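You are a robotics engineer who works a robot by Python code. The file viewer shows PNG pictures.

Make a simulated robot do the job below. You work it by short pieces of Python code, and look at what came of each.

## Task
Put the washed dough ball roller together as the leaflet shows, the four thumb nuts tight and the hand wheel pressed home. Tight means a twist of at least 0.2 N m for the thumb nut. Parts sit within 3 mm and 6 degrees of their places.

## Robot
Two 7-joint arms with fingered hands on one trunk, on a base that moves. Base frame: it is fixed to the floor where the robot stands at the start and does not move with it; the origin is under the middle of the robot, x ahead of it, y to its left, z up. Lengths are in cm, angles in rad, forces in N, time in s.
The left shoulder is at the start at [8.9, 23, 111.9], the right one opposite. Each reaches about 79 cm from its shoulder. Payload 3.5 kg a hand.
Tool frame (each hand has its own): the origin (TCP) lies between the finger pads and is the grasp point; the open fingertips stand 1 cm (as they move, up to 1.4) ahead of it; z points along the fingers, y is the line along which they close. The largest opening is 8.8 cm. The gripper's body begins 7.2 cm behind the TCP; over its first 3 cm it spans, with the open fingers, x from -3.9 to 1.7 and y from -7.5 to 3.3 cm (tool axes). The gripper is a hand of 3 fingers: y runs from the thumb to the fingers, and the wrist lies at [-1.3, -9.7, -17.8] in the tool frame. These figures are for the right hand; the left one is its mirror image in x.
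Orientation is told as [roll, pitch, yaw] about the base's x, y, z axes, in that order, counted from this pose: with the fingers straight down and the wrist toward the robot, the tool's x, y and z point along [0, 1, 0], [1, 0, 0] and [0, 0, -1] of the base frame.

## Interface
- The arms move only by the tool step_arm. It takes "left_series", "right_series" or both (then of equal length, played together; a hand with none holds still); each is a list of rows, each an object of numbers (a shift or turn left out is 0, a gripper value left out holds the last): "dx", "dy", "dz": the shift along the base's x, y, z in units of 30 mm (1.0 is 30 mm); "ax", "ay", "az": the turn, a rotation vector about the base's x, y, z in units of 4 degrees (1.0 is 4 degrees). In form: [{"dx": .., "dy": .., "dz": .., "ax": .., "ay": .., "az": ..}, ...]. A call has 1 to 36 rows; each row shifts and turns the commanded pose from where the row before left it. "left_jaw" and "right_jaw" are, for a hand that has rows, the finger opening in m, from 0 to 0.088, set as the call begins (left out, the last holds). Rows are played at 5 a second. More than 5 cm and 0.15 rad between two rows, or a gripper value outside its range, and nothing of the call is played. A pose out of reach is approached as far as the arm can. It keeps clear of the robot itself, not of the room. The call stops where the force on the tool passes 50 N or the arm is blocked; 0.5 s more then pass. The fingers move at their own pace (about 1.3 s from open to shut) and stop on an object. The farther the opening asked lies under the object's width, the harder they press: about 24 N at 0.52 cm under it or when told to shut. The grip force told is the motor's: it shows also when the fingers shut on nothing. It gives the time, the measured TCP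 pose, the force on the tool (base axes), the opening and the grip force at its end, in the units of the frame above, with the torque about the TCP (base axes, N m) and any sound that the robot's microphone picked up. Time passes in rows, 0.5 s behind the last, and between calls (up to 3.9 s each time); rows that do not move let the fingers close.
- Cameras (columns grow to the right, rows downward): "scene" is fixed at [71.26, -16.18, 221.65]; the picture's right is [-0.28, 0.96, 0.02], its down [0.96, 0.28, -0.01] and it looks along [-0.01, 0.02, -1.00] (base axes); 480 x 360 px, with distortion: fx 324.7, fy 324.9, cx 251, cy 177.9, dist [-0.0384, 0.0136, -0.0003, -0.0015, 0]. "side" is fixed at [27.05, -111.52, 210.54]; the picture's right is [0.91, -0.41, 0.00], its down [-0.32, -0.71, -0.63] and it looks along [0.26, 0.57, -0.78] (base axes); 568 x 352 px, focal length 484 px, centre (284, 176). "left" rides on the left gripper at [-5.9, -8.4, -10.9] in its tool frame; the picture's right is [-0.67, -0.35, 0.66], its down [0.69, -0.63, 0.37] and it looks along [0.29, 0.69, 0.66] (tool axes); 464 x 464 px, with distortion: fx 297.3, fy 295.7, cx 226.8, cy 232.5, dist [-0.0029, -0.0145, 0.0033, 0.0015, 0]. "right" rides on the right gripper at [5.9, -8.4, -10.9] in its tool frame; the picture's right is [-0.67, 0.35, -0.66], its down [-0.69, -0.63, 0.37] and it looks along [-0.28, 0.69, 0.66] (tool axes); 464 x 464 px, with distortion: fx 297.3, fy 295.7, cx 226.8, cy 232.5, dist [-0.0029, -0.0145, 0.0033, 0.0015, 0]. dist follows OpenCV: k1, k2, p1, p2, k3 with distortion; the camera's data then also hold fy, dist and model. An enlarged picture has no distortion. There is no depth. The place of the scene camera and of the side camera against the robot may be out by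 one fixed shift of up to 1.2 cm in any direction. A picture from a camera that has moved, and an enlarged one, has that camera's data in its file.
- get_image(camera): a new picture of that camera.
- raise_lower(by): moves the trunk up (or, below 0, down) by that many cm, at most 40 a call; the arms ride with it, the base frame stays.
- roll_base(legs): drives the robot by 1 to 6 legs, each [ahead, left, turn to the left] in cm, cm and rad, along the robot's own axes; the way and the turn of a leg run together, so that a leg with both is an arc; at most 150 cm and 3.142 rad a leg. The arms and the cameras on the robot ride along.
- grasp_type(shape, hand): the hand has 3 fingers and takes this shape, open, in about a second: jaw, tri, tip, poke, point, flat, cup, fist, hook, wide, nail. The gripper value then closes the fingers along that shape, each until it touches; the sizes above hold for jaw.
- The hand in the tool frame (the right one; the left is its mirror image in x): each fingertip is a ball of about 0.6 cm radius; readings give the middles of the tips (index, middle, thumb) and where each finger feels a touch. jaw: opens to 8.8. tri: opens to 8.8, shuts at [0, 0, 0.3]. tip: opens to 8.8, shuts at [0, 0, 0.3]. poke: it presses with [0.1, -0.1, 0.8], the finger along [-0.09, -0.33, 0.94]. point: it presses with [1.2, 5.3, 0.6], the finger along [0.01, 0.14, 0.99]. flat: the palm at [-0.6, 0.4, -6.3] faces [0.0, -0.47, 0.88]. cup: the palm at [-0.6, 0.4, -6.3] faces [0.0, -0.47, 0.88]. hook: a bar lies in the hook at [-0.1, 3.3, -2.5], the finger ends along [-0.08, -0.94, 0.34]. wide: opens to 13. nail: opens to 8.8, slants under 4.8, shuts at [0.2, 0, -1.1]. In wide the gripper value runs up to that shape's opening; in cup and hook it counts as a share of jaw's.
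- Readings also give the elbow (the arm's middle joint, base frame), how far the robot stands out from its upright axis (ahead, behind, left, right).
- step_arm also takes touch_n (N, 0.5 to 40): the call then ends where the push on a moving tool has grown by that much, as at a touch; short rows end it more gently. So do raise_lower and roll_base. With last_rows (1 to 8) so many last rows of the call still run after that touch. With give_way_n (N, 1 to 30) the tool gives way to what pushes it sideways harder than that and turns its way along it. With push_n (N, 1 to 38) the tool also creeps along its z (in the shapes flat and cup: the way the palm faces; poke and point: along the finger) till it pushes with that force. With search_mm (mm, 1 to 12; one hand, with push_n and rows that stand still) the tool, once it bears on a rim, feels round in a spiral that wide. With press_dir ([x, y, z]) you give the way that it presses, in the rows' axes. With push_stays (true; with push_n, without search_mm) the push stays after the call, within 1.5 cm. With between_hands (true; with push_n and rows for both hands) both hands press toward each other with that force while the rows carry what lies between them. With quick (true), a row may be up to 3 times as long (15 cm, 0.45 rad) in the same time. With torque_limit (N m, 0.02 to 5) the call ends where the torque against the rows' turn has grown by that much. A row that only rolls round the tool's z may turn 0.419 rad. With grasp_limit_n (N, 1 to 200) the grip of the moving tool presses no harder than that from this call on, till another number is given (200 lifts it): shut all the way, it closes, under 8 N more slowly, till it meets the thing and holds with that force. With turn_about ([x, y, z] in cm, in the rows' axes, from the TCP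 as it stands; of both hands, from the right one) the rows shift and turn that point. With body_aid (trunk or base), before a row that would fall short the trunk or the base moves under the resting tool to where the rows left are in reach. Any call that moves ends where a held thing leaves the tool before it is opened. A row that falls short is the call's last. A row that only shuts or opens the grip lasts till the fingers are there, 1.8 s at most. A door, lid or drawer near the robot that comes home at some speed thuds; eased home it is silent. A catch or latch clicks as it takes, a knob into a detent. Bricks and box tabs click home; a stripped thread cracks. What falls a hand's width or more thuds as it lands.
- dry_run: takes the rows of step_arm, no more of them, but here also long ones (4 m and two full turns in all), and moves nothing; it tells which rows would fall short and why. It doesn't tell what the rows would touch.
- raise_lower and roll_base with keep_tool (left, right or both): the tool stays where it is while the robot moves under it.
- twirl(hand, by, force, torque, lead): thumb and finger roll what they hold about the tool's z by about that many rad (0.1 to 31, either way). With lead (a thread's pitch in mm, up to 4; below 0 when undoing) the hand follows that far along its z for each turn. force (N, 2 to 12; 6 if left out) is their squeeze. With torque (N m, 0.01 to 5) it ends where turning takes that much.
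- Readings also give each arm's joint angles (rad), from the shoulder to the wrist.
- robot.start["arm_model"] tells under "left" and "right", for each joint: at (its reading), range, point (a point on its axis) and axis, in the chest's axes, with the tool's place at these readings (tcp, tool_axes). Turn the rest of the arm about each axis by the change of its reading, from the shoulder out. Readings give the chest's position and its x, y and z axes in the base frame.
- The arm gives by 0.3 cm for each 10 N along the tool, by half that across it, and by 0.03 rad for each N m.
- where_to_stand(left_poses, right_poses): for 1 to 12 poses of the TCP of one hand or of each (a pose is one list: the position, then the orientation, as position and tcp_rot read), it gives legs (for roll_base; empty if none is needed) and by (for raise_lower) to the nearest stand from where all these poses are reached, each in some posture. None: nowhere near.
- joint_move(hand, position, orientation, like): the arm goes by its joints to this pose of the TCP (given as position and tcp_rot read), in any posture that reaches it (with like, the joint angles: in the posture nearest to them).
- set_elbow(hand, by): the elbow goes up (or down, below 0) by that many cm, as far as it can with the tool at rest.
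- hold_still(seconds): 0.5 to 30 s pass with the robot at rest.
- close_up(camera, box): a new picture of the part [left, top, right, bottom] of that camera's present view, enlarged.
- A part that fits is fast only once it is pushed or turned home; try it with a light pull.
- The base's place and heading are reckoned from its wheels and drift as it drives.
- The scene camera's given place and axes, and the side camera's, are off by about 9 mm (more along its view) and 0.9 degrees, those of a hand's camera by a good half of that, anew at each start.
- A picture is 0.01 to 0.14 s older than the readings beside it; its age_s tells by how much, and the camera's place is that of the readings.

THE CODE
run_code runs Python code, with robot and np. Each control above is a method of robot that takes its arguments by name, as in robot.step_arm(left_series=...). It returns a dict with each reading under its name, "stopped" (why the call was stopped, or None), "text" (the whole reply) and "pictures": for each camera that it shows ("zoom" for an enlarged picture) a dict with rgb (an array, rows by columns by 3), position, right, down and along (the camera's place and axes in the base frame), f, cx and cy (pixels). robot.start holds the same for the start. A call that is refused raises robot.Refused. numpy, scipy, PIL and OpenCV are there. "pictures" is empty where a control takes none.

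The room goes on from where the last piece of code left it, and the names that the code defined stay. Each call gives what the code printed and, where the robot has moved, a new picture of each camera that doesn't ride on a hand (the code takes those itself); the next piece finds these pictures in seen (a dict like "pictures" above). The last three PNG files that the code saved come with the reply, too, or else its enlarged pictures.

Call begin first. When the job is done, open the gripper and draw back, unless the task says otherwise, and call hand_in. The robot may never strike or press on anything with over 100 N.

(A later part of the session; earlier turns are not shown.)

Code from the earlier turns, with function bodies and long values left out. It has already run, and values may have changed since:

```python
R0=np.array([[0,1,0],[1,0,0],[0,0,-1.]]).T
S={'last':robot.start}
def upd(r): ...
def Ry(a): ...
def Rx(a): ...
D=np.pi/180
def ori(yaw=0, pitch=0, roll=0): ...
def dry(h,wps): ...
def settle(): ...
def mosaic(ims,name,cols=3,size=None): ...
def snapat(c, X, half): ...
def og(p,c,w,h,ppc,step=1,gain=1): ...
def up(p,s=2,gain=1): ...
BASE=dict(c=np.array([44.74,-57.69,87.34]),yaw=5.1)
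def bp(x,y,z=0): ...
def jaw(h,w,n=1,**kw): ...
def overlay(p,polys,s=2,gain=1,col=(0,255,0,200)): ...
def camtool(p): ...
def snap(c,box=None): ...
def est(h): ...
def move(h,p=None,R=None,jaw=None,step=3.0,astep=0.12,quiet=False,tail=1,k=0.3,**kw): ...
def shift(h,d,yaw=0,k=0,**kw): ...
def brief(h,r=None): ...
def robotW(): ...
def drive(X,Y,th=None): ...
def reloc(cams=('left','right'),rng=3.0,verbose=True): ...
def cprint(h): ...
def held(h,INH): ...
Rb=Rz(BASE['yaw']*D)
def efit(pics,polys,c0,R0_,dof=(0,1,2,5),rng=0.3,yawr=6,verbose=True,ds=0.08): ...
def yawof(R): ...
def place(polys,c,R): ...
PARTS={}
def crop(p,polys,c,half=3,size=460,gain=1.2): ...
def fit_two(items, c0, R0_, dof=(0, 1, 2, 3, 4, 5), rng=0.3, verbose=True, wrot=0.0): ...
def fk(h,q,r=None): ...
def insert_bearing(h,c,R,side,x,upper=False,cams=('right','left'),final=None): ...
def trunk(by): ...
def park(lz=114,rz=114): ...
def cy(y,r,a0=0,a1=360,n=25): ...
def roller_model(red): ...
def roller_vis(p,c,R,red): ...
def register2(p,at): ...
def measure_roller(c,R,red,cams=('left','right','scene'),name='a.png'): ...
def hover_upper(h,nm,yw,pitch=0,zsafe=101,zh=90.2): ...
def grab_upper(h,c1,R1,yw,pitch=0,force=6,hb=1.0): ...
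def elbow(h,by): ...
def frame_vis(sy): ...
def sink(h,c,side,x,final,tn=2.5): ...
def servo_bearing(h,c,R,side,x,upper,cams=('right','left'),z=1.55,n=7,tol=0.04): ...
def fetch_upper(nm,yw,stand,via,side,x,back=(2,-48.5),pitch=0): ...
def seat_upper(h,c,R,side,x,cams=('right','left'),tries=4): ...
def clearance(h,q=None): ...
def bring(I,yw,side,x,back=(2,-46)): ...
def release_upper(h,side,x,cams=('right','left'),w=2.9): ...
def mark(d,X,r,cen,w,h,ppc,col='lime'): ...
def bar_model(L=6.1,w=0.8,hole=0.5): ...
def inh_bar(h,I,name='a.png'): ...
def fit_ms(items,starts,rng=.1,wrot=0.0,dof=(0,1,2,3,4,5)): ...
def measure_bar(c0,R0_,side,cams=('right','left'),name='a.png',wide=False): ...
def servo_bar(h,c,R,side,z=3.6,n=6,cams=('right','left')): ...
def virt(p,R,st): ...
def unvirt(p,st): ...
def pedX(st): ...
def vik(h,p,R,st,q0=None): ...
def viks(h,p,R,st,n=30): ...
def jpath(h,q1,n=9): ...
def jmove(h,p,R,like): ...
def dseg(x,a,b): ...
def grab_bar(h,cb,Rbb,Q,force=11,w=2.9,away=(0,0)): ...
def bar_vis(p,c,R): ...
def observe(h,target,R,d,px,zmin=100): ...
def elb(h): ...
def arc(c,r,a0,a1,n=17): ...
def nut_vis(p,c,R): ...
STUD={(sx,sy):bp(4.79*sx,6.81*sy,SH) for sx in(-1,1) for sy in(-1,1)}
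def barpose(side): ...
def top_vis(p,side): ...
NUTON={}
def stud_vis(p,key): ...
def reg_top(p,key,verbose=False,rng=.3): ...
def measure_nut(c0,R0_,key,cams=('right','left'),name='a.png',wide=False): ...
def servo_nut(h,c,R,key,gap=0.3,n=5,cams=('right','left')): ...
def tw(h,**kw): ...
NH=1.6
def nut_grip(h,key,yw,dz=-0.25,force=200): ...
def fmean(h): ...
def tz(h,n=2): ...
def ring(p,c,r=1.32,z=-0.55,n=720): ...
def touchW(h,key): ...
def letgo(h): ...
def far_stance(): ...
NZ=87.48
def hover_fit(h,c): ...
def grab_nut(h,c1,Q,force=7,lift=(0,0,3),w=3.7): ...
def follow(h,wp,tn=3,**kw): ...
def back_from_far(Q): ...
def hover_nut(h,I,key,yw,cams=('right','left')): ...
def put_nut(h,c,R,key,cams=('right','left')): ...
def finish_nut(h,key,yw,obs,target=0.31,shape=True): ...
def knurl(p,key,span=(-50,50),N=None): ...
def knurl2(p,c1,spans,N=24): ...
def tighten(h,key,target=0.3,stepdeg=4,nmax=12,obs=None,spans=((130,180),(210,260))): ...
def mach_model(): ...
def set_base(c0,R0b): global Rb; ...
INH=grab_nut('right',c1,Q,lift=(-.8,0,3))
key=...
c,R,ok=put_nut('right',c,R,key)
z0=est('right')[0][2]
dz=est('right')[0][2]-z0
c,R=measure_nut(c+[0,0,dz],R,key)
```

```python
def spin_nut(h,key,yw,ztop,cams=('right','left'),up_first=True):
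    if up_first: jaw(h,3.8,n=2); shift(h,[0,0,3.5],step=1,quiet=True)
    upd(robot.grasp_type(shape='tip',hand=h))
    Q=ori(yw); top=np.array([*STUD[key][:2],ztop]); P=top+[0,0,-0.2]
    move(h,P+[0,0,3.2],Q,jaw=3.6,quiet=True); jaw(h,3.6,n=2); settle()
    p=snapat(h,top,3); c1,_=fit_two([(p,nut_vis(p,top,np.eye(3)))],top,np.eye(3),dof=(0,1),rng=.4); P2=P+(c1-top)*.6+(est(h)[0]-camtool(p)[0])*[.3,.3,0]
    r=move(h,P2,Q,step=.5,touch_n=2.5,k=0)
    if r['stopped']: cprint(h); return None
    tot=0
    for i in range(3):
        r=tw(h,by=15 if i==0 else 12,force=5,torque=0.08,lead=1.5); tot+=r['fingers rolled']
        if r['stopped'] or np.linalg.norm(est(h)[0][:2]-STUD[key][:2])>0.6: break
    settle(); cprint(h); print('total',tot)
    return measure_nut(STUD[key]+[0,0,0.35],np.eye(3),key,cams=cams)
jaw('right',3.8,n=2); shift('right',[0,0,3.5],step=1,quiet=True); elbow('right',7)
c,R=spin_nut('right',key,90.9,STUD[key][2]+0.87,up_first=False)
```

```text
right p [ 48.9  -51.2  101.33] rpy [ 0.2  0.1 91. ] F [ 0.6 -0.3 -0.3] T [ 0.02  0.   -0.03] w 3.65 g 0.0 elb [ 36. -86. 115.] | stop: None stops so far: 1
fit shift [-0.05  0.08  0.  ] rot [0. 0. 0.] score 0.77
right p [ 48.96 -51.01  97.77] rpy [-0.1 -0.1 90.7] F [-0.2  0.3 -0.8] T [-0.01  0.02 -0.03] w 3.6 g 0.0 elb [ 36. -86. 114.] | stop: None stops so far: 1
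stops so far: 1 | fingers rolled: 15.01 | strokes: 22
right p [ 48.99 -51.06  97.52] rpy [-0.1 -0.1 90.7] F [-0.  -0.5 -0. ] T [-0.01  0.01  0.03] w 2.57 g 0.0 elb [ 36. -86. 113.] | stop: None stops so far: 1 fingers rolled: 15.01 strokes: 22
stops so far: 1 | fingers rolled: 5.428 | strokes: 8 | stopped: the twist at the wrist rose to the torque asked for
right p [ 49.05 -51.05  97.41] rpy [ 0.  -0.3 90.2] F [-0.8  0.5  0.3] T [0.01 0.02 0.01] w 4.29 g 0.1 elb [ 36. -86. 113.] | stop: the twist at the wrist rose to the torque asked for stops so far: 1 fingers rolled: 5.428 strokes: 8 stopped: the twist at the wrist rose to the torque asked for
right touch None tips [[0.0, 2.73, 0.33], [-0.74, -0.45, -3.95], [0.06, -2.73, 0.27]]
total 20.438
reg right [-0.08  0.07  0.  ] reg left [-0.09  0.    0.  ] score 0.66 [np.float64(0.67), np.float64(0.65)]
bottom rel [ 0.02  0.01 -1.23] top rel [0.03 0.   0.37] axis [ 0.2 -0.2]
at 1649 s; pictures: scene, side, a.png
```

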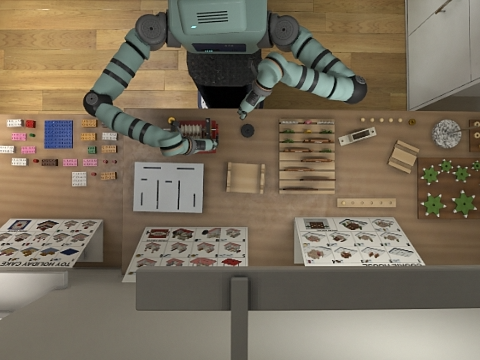

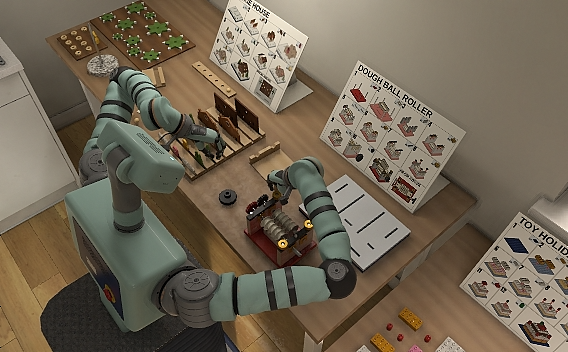

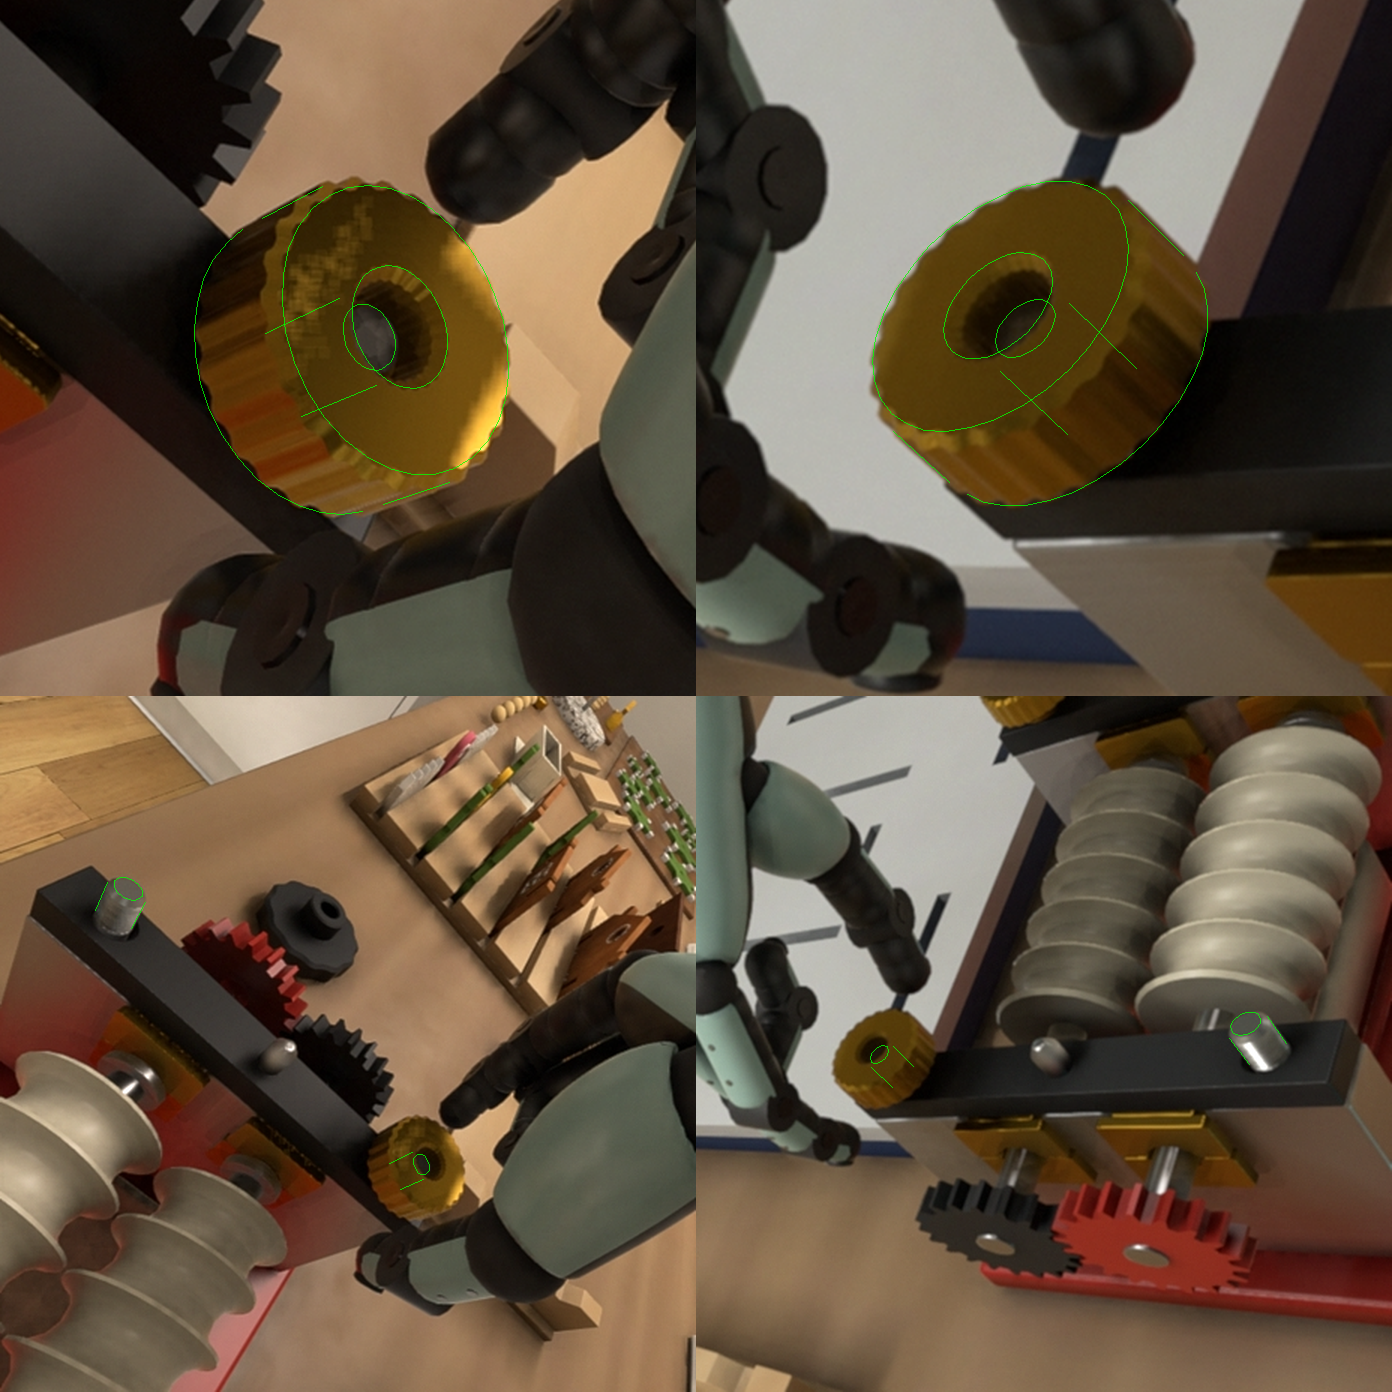

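```python
def tighten(h,key,target=0.3,stepdeg=4,nmax=9,obs=None,fmax=6.5):
    out=[]; ims=[]
    for i in range(nmax):
        r=shift(h,[0,0,0],yaw=-stepdeg,astep=0.035,quiet=True,tail=0)
        t0=r[h+'_ft_torque'][2]; t=(t0+2*tz(h,2))/3; F=fmean(h); out.append(t)
        if obs: p=snapat(obs,STUD[key],2.5); ims.append(crop(p,[],STUD[key],1.9,320,1.5))
        print(' %.0f:%.2f(%.0fN)'%(yawof(est(h)[1]@R0.T),t,np.linalg.norm(F)),end='')
        if t>=target or np.linalg.norm(F)>fmax or r['stopped']: break
    print()
    if obs: mosaic(ims,'a.png',6)
    return out
def finish_nut(h,key,yw,obs,target=0.305,shape=True,tries=6):
    if shape: shift(h,[0,0,3.5],step=1,quiet=True); upd(robot.grasp_type(shape='tri',hand=h))
    for k in range(tries):
        if not nut_grip(h,key,yw,dz=-0.25): return False
        out=tighten(h,key,target=target,obs=obs); touchW(h,key)
        jaw(h,3.8,n=2); shift(h,[0,0,3.5],step=1,quiet=True)
        if out[-1]>=target: NUTON[key]=STUD[key]+[0,0,0.3]; shift(h,[0,0,5],step=2); return True
    return False
print(finish_nut('right',key,102,'left'))
```

```text
fit shift [0.01 0.16 0.  ] rot [0. 0. 0.] score 0.78
right p [ 48.72 -51.1   97.06] rpy [  0.1   0.1 101.8] F [1.3 1.1 0. ] T [ 0.03 -0.02  0.01] w 1.58 g 22.6 elb [ 37. -85. 112.] | stop: None stops so far: 1
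right touch [[0.54, 1.26, 0.36], [-0.6, 1.04, 0.35], [0.05, -1.33, 0.2]] tips [[0.86, 1.52, 0.4], [-0.86, 1.33, 0.31], [-0.09, -1.59, 0.14]]
 98:0.05(4N) 94:0.12(5N) 90:0.13(4N) 86:0.14(4N) 82:0.18(4N) 78:0.18(4N) 74:0.06(6N) 70:0.17(5N) 66:0.15(9N)
touch r 1.2 z rel -0.58; touch r 1.09 z rel -0.45; touch r 1.4 z rel -0.41; 
fit shift [-0.06  0.21  0.  ] rot [0. 0. 0.] score 0.79
right p [ 48.78 -50.9   97.11] rpy [ -0.1   0.1 102.1] F [ 2.4  0.7 -0.5] T [-0.    0.02 -0.01] w 1.61 g 24.0 elb [ 37. -85. 112.] | stop: None stops so far: 1
right touch [[0.83, 1.01, 0.32], [-0.42, 1.01, 0.32], [-0.03, -1.44, 0.14]] tips [[0.76, 1.34, 0.24], [-0.55, 1.34, 0.3], [-0.03, -1.68, 0.18]]
 98:0.09(4N) 94:0.18(5N) 90:0.16(5N) 86:0.11(3N) 82:0.08(1N) 78:0.06(2N) 74:0.22(4N) 70:0.21(6N) 67:0.23(7N)
touch r 1.45 z rel -0.32; touch r 1.16 z rel -0.37; touch r 1.37 z rel -0.23; 
fit shift [0.06 0.16 0.  ] rot [0. 0. 0.] score 0.8
right p [ 49.21 -50.97  97.11] rpy [ -0.1   0.1 101.6] F [ 0.8 -0.2  0.2] T [-0.02  0.01 -0.01] w 1.78 g 21.0 elb [ 37. -85. 111.] | stop: None stops so far: 1
right touch [[0.63, 1.17, 0.21], [-0.42, 0.89, 0.35], [-0.04, -1.24, 0.22]] tips [[0.79, 1.6, 0.33], [-0.7, 1.2, 0.29], [0.03, -1.55, 0.21]]
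 98:-0.00(3N) 94:0.03(3N) 90:0.11(6N) 86:0.19(5N) 82:0.15(10N)
touch r 1.22 z rel -0.31; touch r 1.07 z rel -0.33; touch r 1.19 z rel -0.17; 
fit shift [-0.07  0.2   0.  ] rot [0. 0. 0.] score 0.77
right p [ 48.76 -50.99  97.4 ] rpy [  0.1  -0.1 102. ] F [-0.1 -0.2  0.4] T [0.03 0.03 0.  ] w 1.79 g 21.6 elb [ 37. -85. 111.] | stop: None stops so far: 1
right touch [[0.54, 1.17, 0.33], [-0.75, 1.05, 0.29], [0.0, -1.33, 0.24]] tips [[0.89, 1.4, 0.2], [-0.85, 1.32, 0.25], [-0.16, -1.68, 0.19]]
 98:0.10(2N) 94:0.19(2N) 90:0.21(4N) 86:0.28(4N) 82:0.28(4N) 78:0.33(4N)
touch r 1.33 z rel -0.28; touch r 1.16 z rel -0.28; touch r 1.35 z rel -0.1; 
right p [ 48.5  -51.1  105.78] rpy [ 0.2  0.1 78. ] F [-0.2 -0.7  0.9] T [0.   0.   0.04] w 3.8 g 0.1 elb [ 35. -86. 118.] | stop: None stops so far: 1
True
at 1741 s; pictures: scene, side, a.png
```

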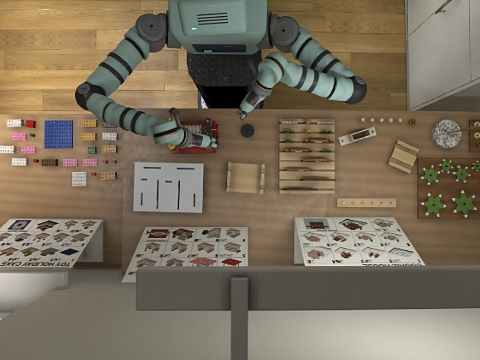

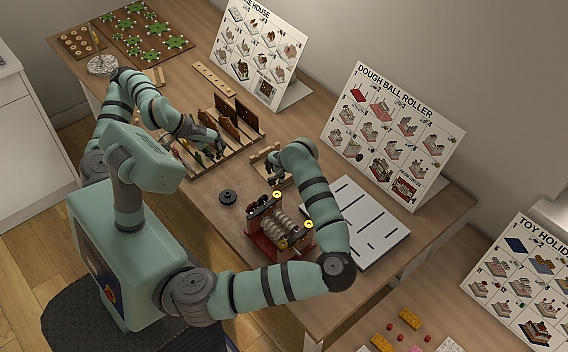

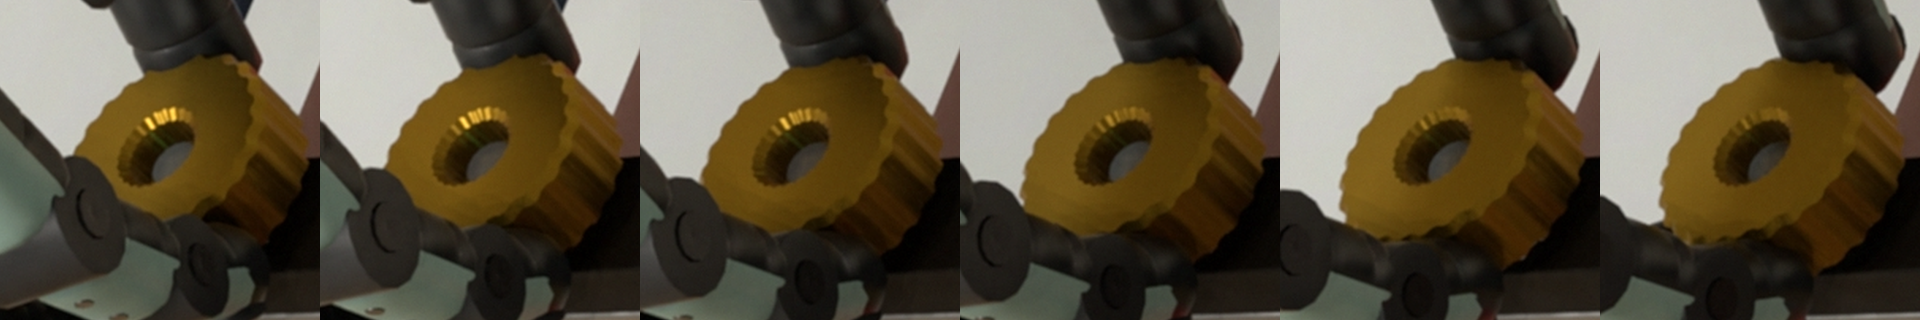

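```python
park()
def refit_base(rng=.5):
    ps=snapat('scene',bp(0,0,8),10); pd=snapat('side',bp(0,0,5),9)
    c0,R0b=efit([ps,pd],mach_model(),BASE['c'],Rb,dof=(0,1,5),rng=rng,yawr=4); set_base(c0,R0b); return ps,pd
refit_base()
n=PARTS['N4'][0]*[1,1,0]+[0,0,NZ]
ps=snapat('scene',np.array([42,24,87]),16); pd=snapat('side',np.array([42,26,88]),16)
og(ps,np.array([44,25,87]),44,28,30,2).save('a.png'); up(pd,2,1.3).save('b.png')
```

```text
efit [ 44.21 -57.97  87.31] yaw 1.0 shift [-0.02  0.01  0.  ] rot [0.  0.  0.1] score 0.56
at 1747 s; pictures: scene, side, a.png, b.png
```

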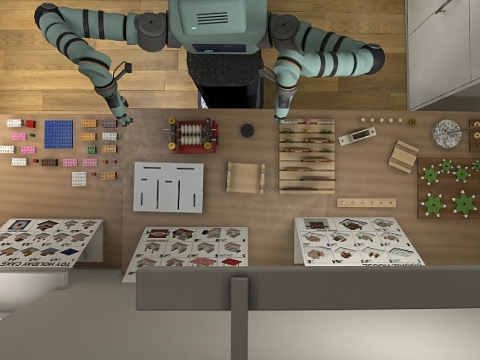

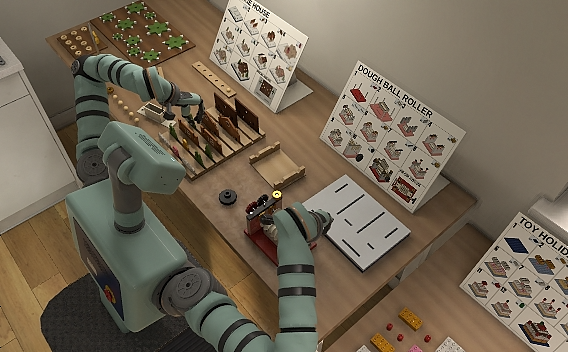

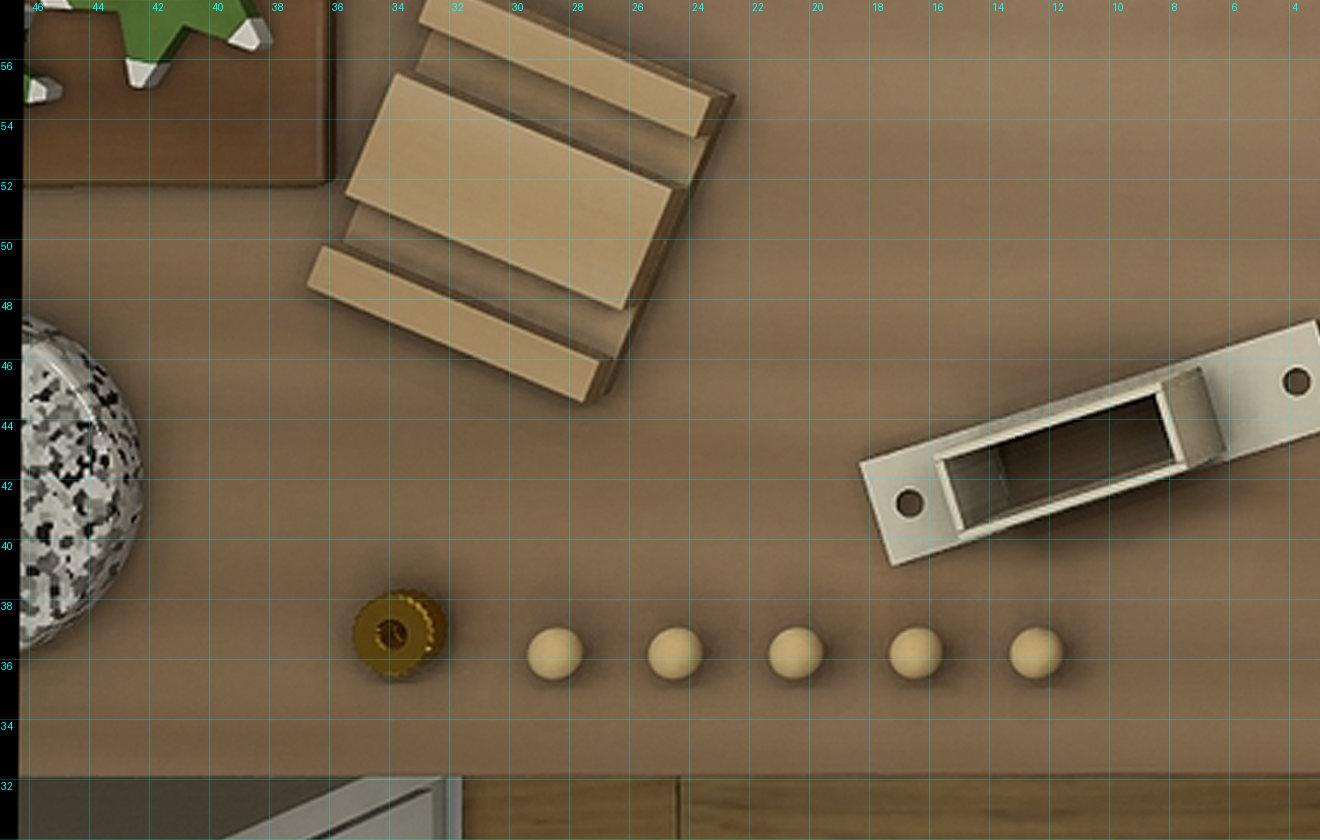

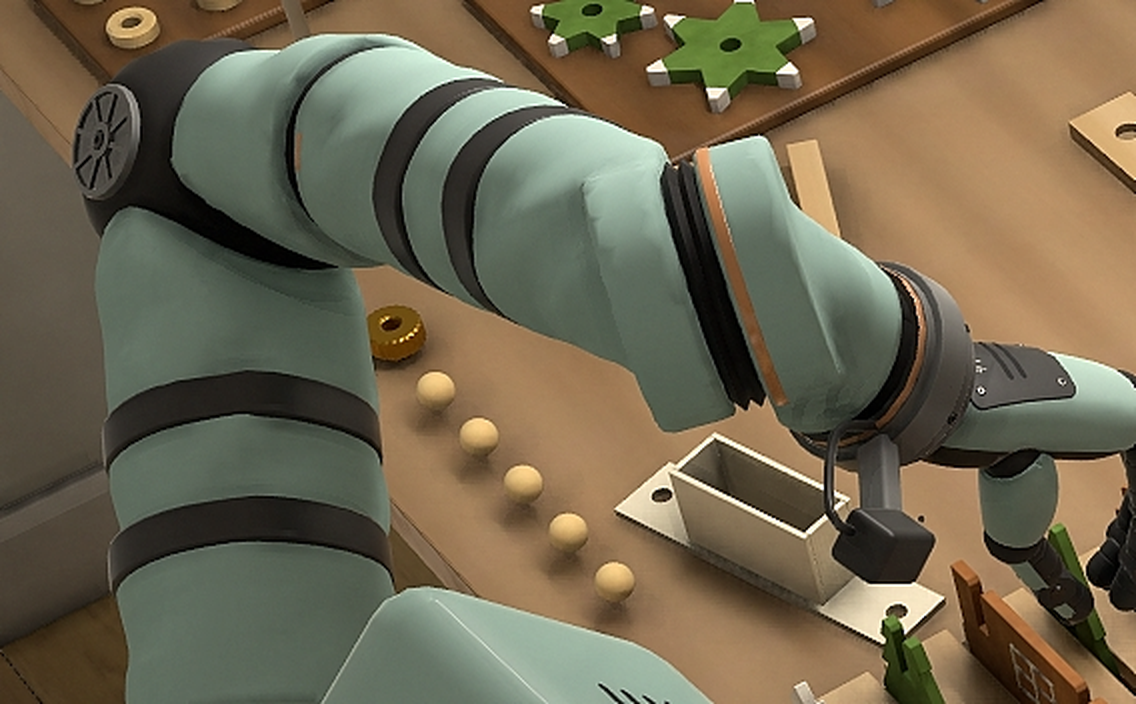

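```python
drive(-7,-12); reloc()
Q=ori(10); wp=[([n[0],n[1]-8,106],Q),([n[0],n[1],98],Q),([n[0],n[1],91.5],Q),([n[0],n[1],87.1],Q)]
t=dry('left',wp); print(t)
if 'every row' in t and follow('left',wp[:3],jaw=3.7):
    print(clearance('left')); c1=hover_fit('left',n); print(c1)
    mosaic([S['img'],up(snap('left'),1.3,1.3)],'a.png')
```

```text
robot [ -7.109 -11.574   0.006]
reloc [-0.062 -0.63   0.004] [('l', 'B00'), ('l', 'B01'), ('l', 'B02'), ('l', 'B10'), ('l', 'B11'), ('l', 'B12'), ('l', 'B20'), ('l', 'B21'), ('l', 'B22'), ('l', 'B31'), ('l', 'B32'), ('r', 'A00'), ('r', 'A01'), ('r', 'A02'), ('r', 'B32')] rms 0.14 robot [ -7.167 -12.385   0.01 ]
every row is in reach
left fingertips at the last pose, as now bent (base frame): [[28.3, 41.9, 86.9], [27.7, 43.1, 86.9], [26.5, 41.8, 87.0]]
left p [ 36.97  25.74 105.85] rpy [0.  0.3 9.9] F [-0.6 -0.4  0.9] T [0.   0.   0.01] w 3.75 g 0.1 elb [  2.  39. 121.] | stop: None stops so far: 1
left p [36.86 33.84 97.97] rpy [-0.1 -0.2  9.9] F [-0.3 -0.5  0. ] T [0.01 0.03 0.  ] w 3.75 g 0.1 elb [ -1.  39. 122.] | stop: None stops so far: 1
left p [36.75 33.84 91.7 ] rpy [-0.1 -0.1  9.9] F [-0.7  0.1 -0.7] T [-0.03 -0.03 -0.01] w 3.75 g 0.1 elb [  1.  39. 121.] | stop: None stops so far: 1
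(np.float64(18.9), np.float64(105.2))
fit shift [-0.2  -0.21  0.  ] rot [0. 0. 0.] score 0.54
[36.859 33.504 87.48 ]
at 1762 s; pictures: scene, side, a.png
```

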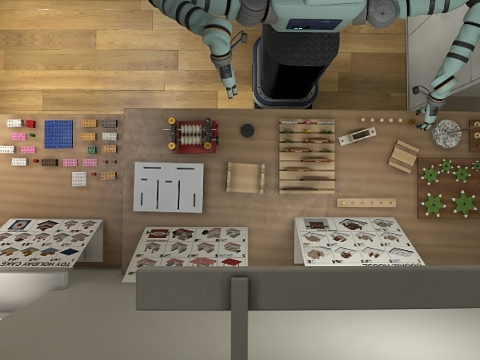

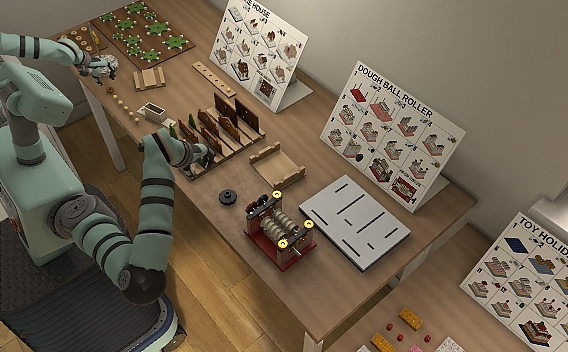

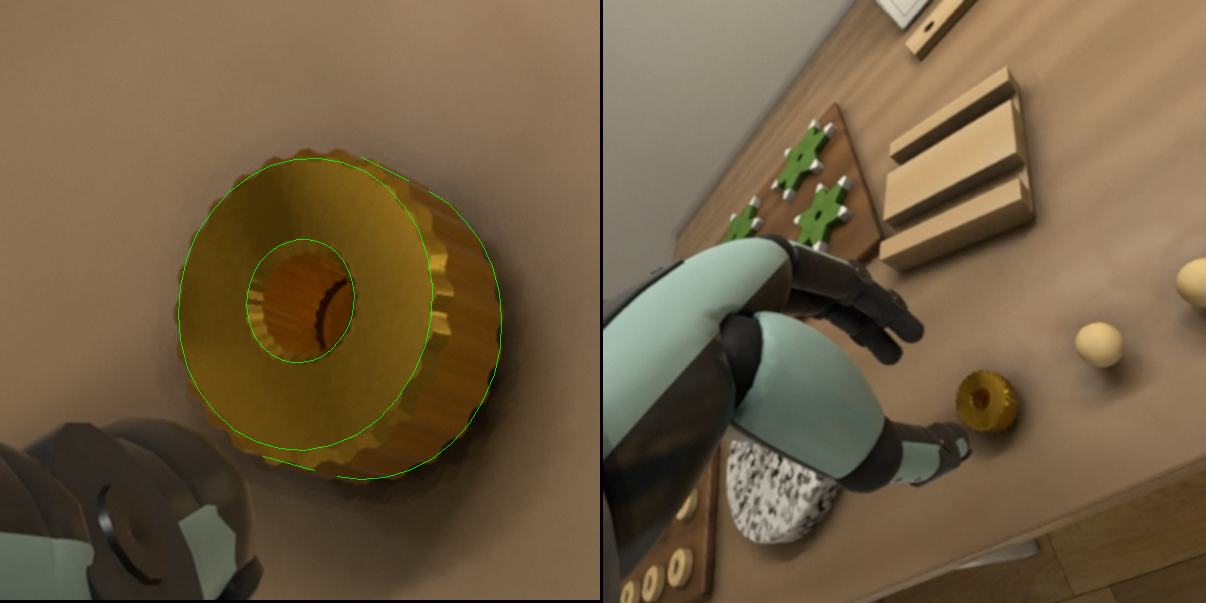

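```python
INH=grab_nut('left',c1,Q); brief('left')
if INH is not None:
    shift('left',[0,0,8],step=2,quiet=True); X,Y,_=robotW()
    follow('left',[([n[0]-1,n[1]-8,108],Q),([X+42,Y+20,113],ori(-35)),([X+43,Y+14,113],ori(-80))],tn=6,quiet=True); cprint('left')
    drive(2,-46); reloc(('right',)); cprint('left')
    key=(-1,1)
    print(observe('right',bp(-2,6.8,9.8),ori(45,-10),33,(130,190))); brief('right')
    c,R=hover_nut('left',INH,key,-89); brief('left')
```

```text
fit shift [-0.14  0.05  0.  ] rot [0. 0. 0.] score 0.49
refit [-0.123 -0.047  0.   ]
left touch [[-0.63, 1.09, 0.33], [0.69, 0.98, 0.34], [-0.05, -1.41, 0.14]] tips [[-0.78, 1.51, 0.29], [0.71, 1.46, 0.34], [-0.04, -1.83, 0.23]]
left p [36.77 33.71 87.39] rpy [-0.1 -0.1  9.9] F [-0.1  0.2  0.1] T [ 0.02 -0.01  0.01] w 2.01 g 6.6 elb [  3.  40. 119.] | stop: None stops so far: 1
left touch [[-0.66, 1.16, 0.22], [0.5, 1.02, 0.32], [-0.17, -1.43, 0.23]] tips [[-0.77, 1.46, 0.39], [0.71, 1.46, 0.34], [-0.04, -1.83, 0.23]]
fit shift [-0.08 -0.27  0.  ] rot [0. 0. 0.] score 0.46
in hand [-0.249 -0.12  -0.26 ]
left p [36.83 33.52 90.32] rpy [-0.1 -0.1  9.9] F [-0.   0.1 -0.5] T [ 0.01 -0.01 -0.01] w 1.93 g 7.2 elb [  2.  39. 121.] | stop: None stops so far: 1
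left touch [[-0.67, 1.14, 0.29], [0.65, 1.02, 0.33], [-0.14, -1.44, 0.2]] tips [[-0.8, 1.54, 0.29], [0.77, 1.32, 0.27], [-0.04, -1.83, 0.23]]
robot [  1.686 -47.463   0.011]
reloc [-0.088  0.872 -0.001] [('r', 'A02'), ('r', 'A11'), ('r', 'A12'), ('r', 'A20'), ('r', 'A21'), ('r', 'A22'), ('r', 'A30'), ('r', 'A31'), ('r', 'A32'), ('r', 'P1'), ('r', 'P2'), ('r', 'P3')] rms 0.08 robot [  1.594 -46.563   0.01 ]
left touch [[-0.65, 1.21, 0.33], [0.54, 0.93, 0.32], [-0.1, -1.22, 0.16]] tips [[-0.73, 1.59, 0.37], [0.74, 1.3, 0.2], [-0.04, -1.78, 0.19]]
True
right p [ 36.29 -66.51 109.48] rpy [ 0.  -9.9 45.1] F [-0.4  0.2 -0.5] T [-0.01  0.01  0.01] w 3.8 g 0.0 elb [  9. -98. 122.] | stop: None stops so far: 1
left p [ 39.46 -51.34  99.48] rpy [ -0.   -0.1 -89.1] F [-0.5 -0.5  0.1] T [ 0.02  0.01 -0.03] w 1.81 g 7.7 elb [ 40. -14. 108.] | stop: None stops so far: 1
[1.557, 0.679, -0.908, 2.037, 1.984, -1.471, 0.525]
reg right [0.17 0.04 0.  ] reg left [-0.1   0.01  0.  ] score 0.52 [np.float64(0.46), np.float64(0.58)]
bottom rel [ 0.1  -0.08  0.83] top rel [ 0.02 -0.18  2.43] axis [-2.6 -3.6]
left p [ 39.46 -51.34  99.49] rpy [ -0.   -0.1 -89.1] F [ 0.2  0.2 -0.3] T [-0.01  0.01  0.01] w 1.81 g 7.1 elb [ 40. -14. 108.] | stop: None stops so far: 1
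at 1797 s; pictures: scene, side, a.png
```

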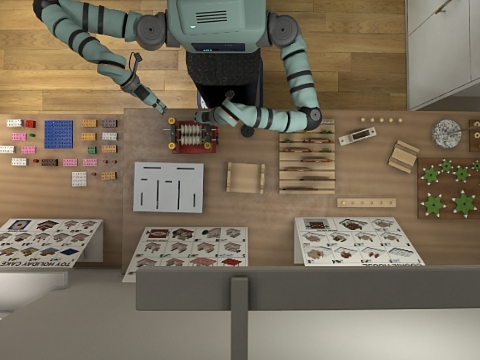

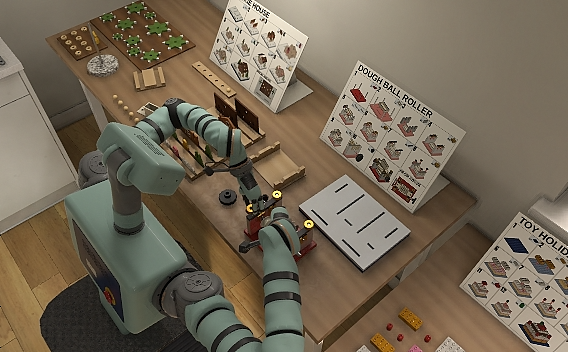

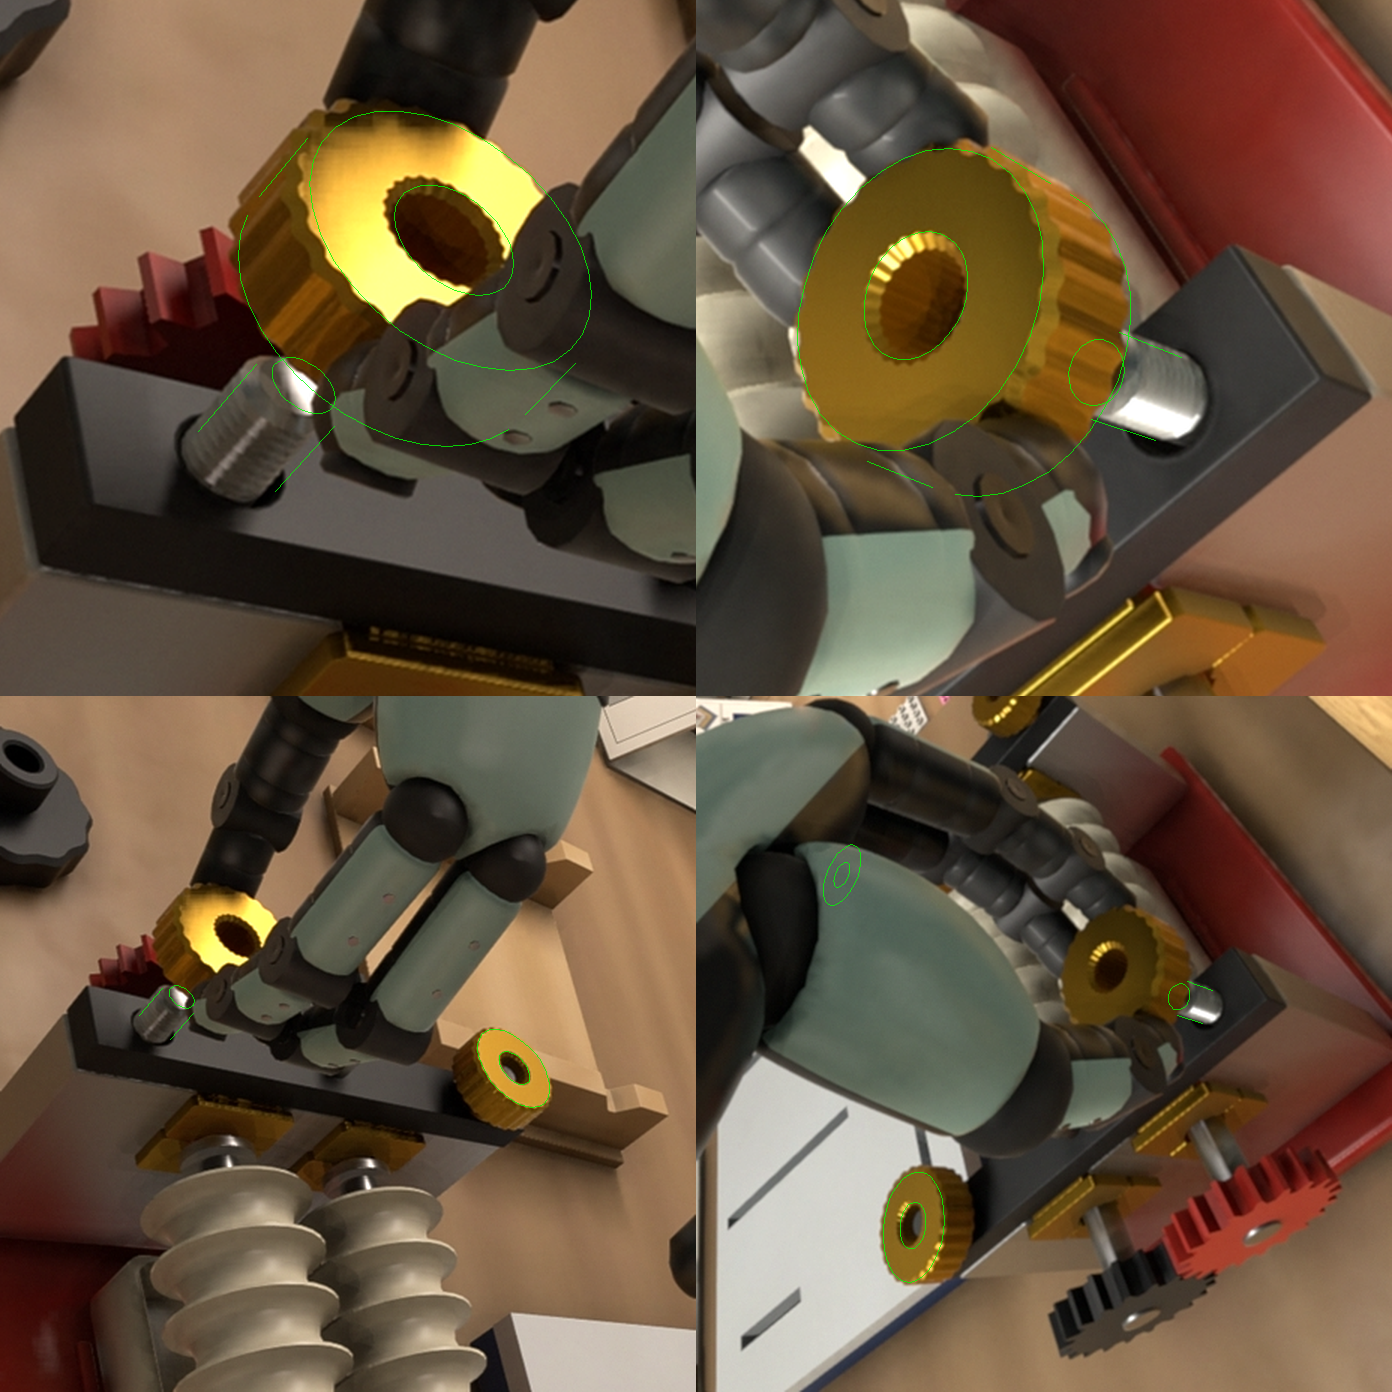

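```python
shift('left',[0,0,1.5],quiet=True); elbow('left',7); settle()
REGFIX={}
def reg_stud(h,key):
    p=snapat(h,STUD[key],2.5); at=STUD[key]; M=stud_vis(p,key); c1,_=efit([p],[np.array(L)-at for L in M],at,np.eye(3),dof=(0,1),rng=.3,verbose=False,ds=.03); d=c1-at
    p['t']=p['t']-d; print('fixed reg',h,d); S['img']=overlay(p,M,1,1.4); return d
REGFIX['right']=reg_stud('right',key); im1=S['img']
dl=reg_stud('left',key); im2=S['img']
def measure_nut(c0,R0_,key,cams=('right','left'),name='a.png',wide=False):
    at=STUD[key]; items=[]; ims=[]
    for h in cams:
        pw=snapat(h,bp(0,6.8*key[1],9.5),8.5); p=snapat(h,(c0+at)/2,3.5)
        if h in('left','right'):
            d=REGFIX[h] if h in REGFIX else reg_top(pw,key,rng=.2); print('reg',h,np.round(d,2),end=' '); p['t']=p['t']-d
        items.append((p,nut_vis(p,c0,R0_))); ims.append(overlay(pw,pw.get('M',[]),1.5,1.4))
    g=np.arange(-.45,.46,.15) if wide else [-.12,0,.12]; ang=[-8,0,8] if wide else [0]
    st=[(c0+[a,b,z],Rx(u*D)@Ry(v*D)@R0_) for a in g for b in g for z in g for u in ang for v in ang]
    c,R=fit_ms(items,st,dof=(0,1,2,3,4),wrot=0.3); bot=c-R[:,2]*NH
    print('bottom rel',np.round(Rb.T@(bot-at),2),'top rel',np.round(Rb.T@(c-at),2),'axis',np.round(np.degrees(Rb.T@R[:,2])[:2],1))
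    mosaic([crop(p,place(M,c,R)+stud_vis(p,key),(c+at)/2-[0,0,.5],3.0,696,1.4) for p,M in items],name,2)
    return c,R
mosaic([im1,im2],'b.png')
shift('left',[0,0,-1.4],quiet=True,step=.5); settle()
c,R=measure_nut(*held('left',INH),key,wide=True)
```

```text
left p [ 39.32 -51.38 101.06] rpy [ -0.   -0.1 -89.1] F [-0.6 -0.2 -0.7] T [0.   0.   0.02] w 1.9 g 6.9 elb [ 39. -13. 116.] | stop: None stops so far: 1
fixed reg right [ 0.036 -0.021  0.   ]
fixed reg left [-0.133 -0.025  0.   ]
reg right [ 0.04 -0.02  0.  ] reg left [-0.11  0.07  0.  ] score 0.58 [np.float64(0.58), np.float64(0.58)]
bottom rel [0.1  0.03 1.08] top rel [-0.    0.01  2.68] axis [-3.5 -0.9]
at 1802 s; pictures: scene, side, b.png, a.png
```

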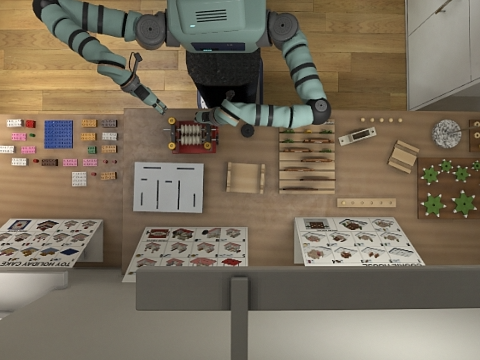

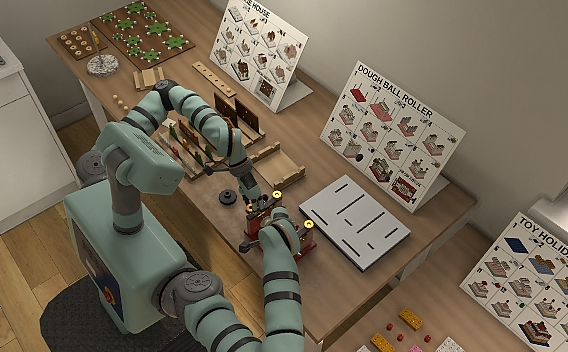

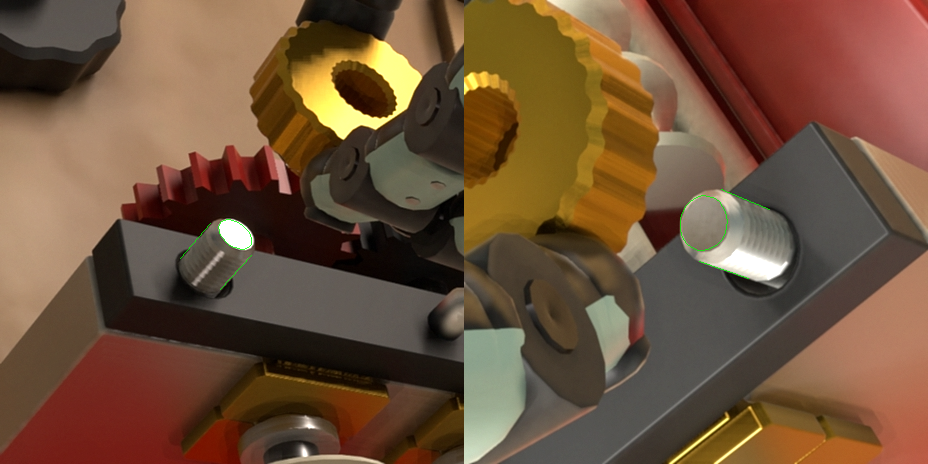

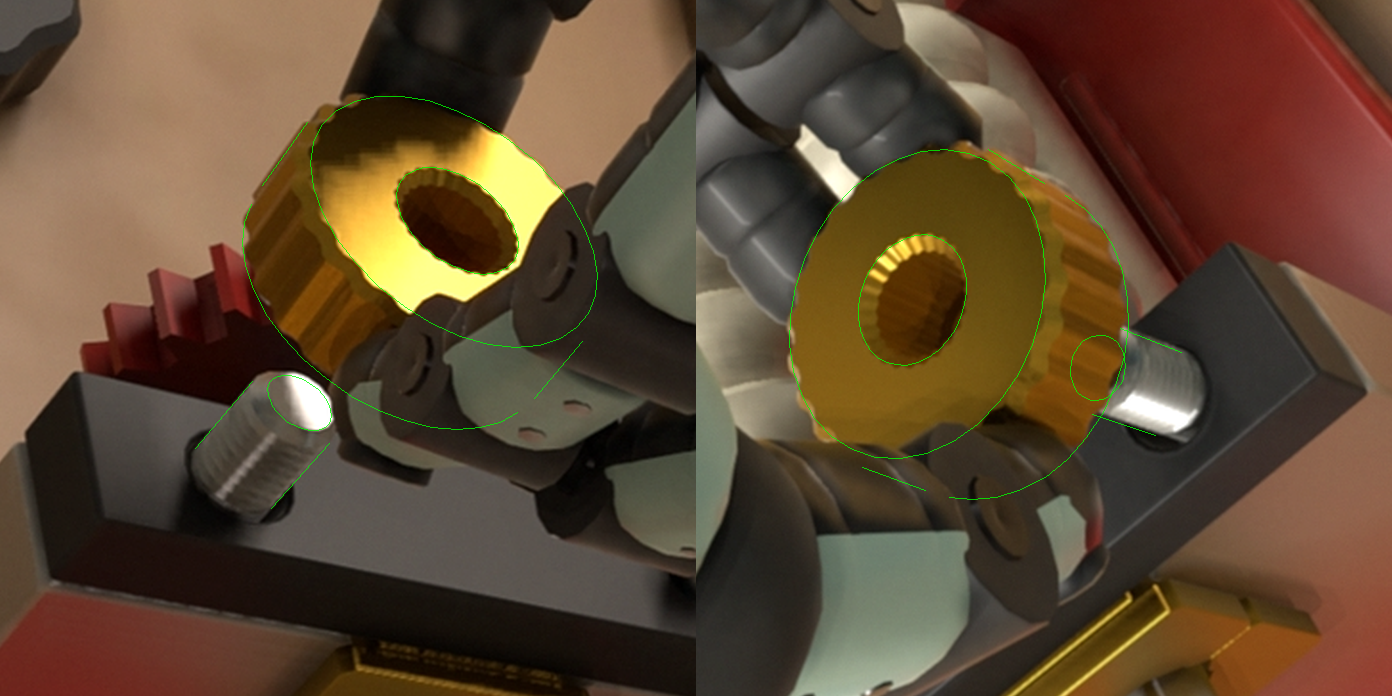

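```python
c,R,ok=put_nut('left',c,R,key); print(ok)
if not ok and c[2]-STUD[key][2]<1.7:
    z0=est('left')[0][2]; r=shift('left',[0,0,-(c[2]-STUD[key][2]-0.8)],step=.1,touch_n=3.2,tail=0); dz=est('left')[0][2]-z0; print('dz',dz); settle(); cprint('left')
    c,R=measure_nut(c+[0,0,dz],R,key)
```

```text
reg right [ 0.04 -0.02  0.  ] reg left [ 0.09 -0.13  0.  ] score 0.5 [np.float64(0.36), np.float64(0.64)]
bottom rel [-0.24 -0.05  0.08] top rel [-0.23  0.    1.68] axis [0.2 1.9]
reg right [ 0.04 -0.02  0.  ] reg left [0.06 0.02 0.  ] score 0.55 [np.float64(0.5), np.float64(0.59)]
bottom rel [ 0.03 -0.06  0.29] top rel [ 0.05 -0.08  1.89] axis [ 0.7 -0.7]
aligned [-0.03  0.06 -0.04] 1.0
left p [ 39.68 -51.37  98.47] rpy [ -2.6   0.7 -89.1] F [ 0.2 -0.1 -0.4] T [-0.01 -0.02  0.01] w 1.74 g 7.2 elb [ 39. -13. 114.] | stop: stopped in row 5 (left hand): the force on the tool changed by as much as was asked stops so far: 1
dz -0.4230370327775006
left touch [[-0.72, 1.1, 0.37], [0.58, 1.01, 0.36], [-0.1, -1.29, 0.32]] tips [[-0.63, 1.51, 0.33], [0.84, 1.28, 0.4], [-0.01, -1.77, 0.23]]
reg right [ 0.04 -0.02  0.  ] reg left [-0.06 -0.04  0.  ] score 0.52 [np.float64(0.49), np.float64(0.56)]
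bottom rel [ 0.07  0.05 -0.1 ] top rel [ 0.25 -0.03  1.49] axis [ 6.6 -2.8]
False
left p [ 39.63 -51.51  97.82] rpy [ -2.6   0.6 -89.1] F [-2.2  1.5  0.5] T [ 0.01 -0.01  0.  ] w 1.79 g 7.2 elb [ 39. -13. 114.] | stop: None stops so far: 1
dz -0.6900235993912105
left touch [[-0.72, 1.11, 0.27], [0.54, 0.89, 0.33], [-0.09, -1.43, 0.26]] tips [[-0.78, 1.6, 0.37], [0.78, 1.24, 0.32], [-0.01, -1.78, 0.25]]
reg right [ 0.04 -0.02  0.  ] reg left [-0.03 -0.19  0.  ] score 0.54 [np.float64(0.47), np.float64(0.62)]
bottom rel [-0.06  0.07 -0.72] top rel [-0.05  0.08  0.88] axis [0.3 0.3]
at 1808 s; pictures: scene, side, a.png
```

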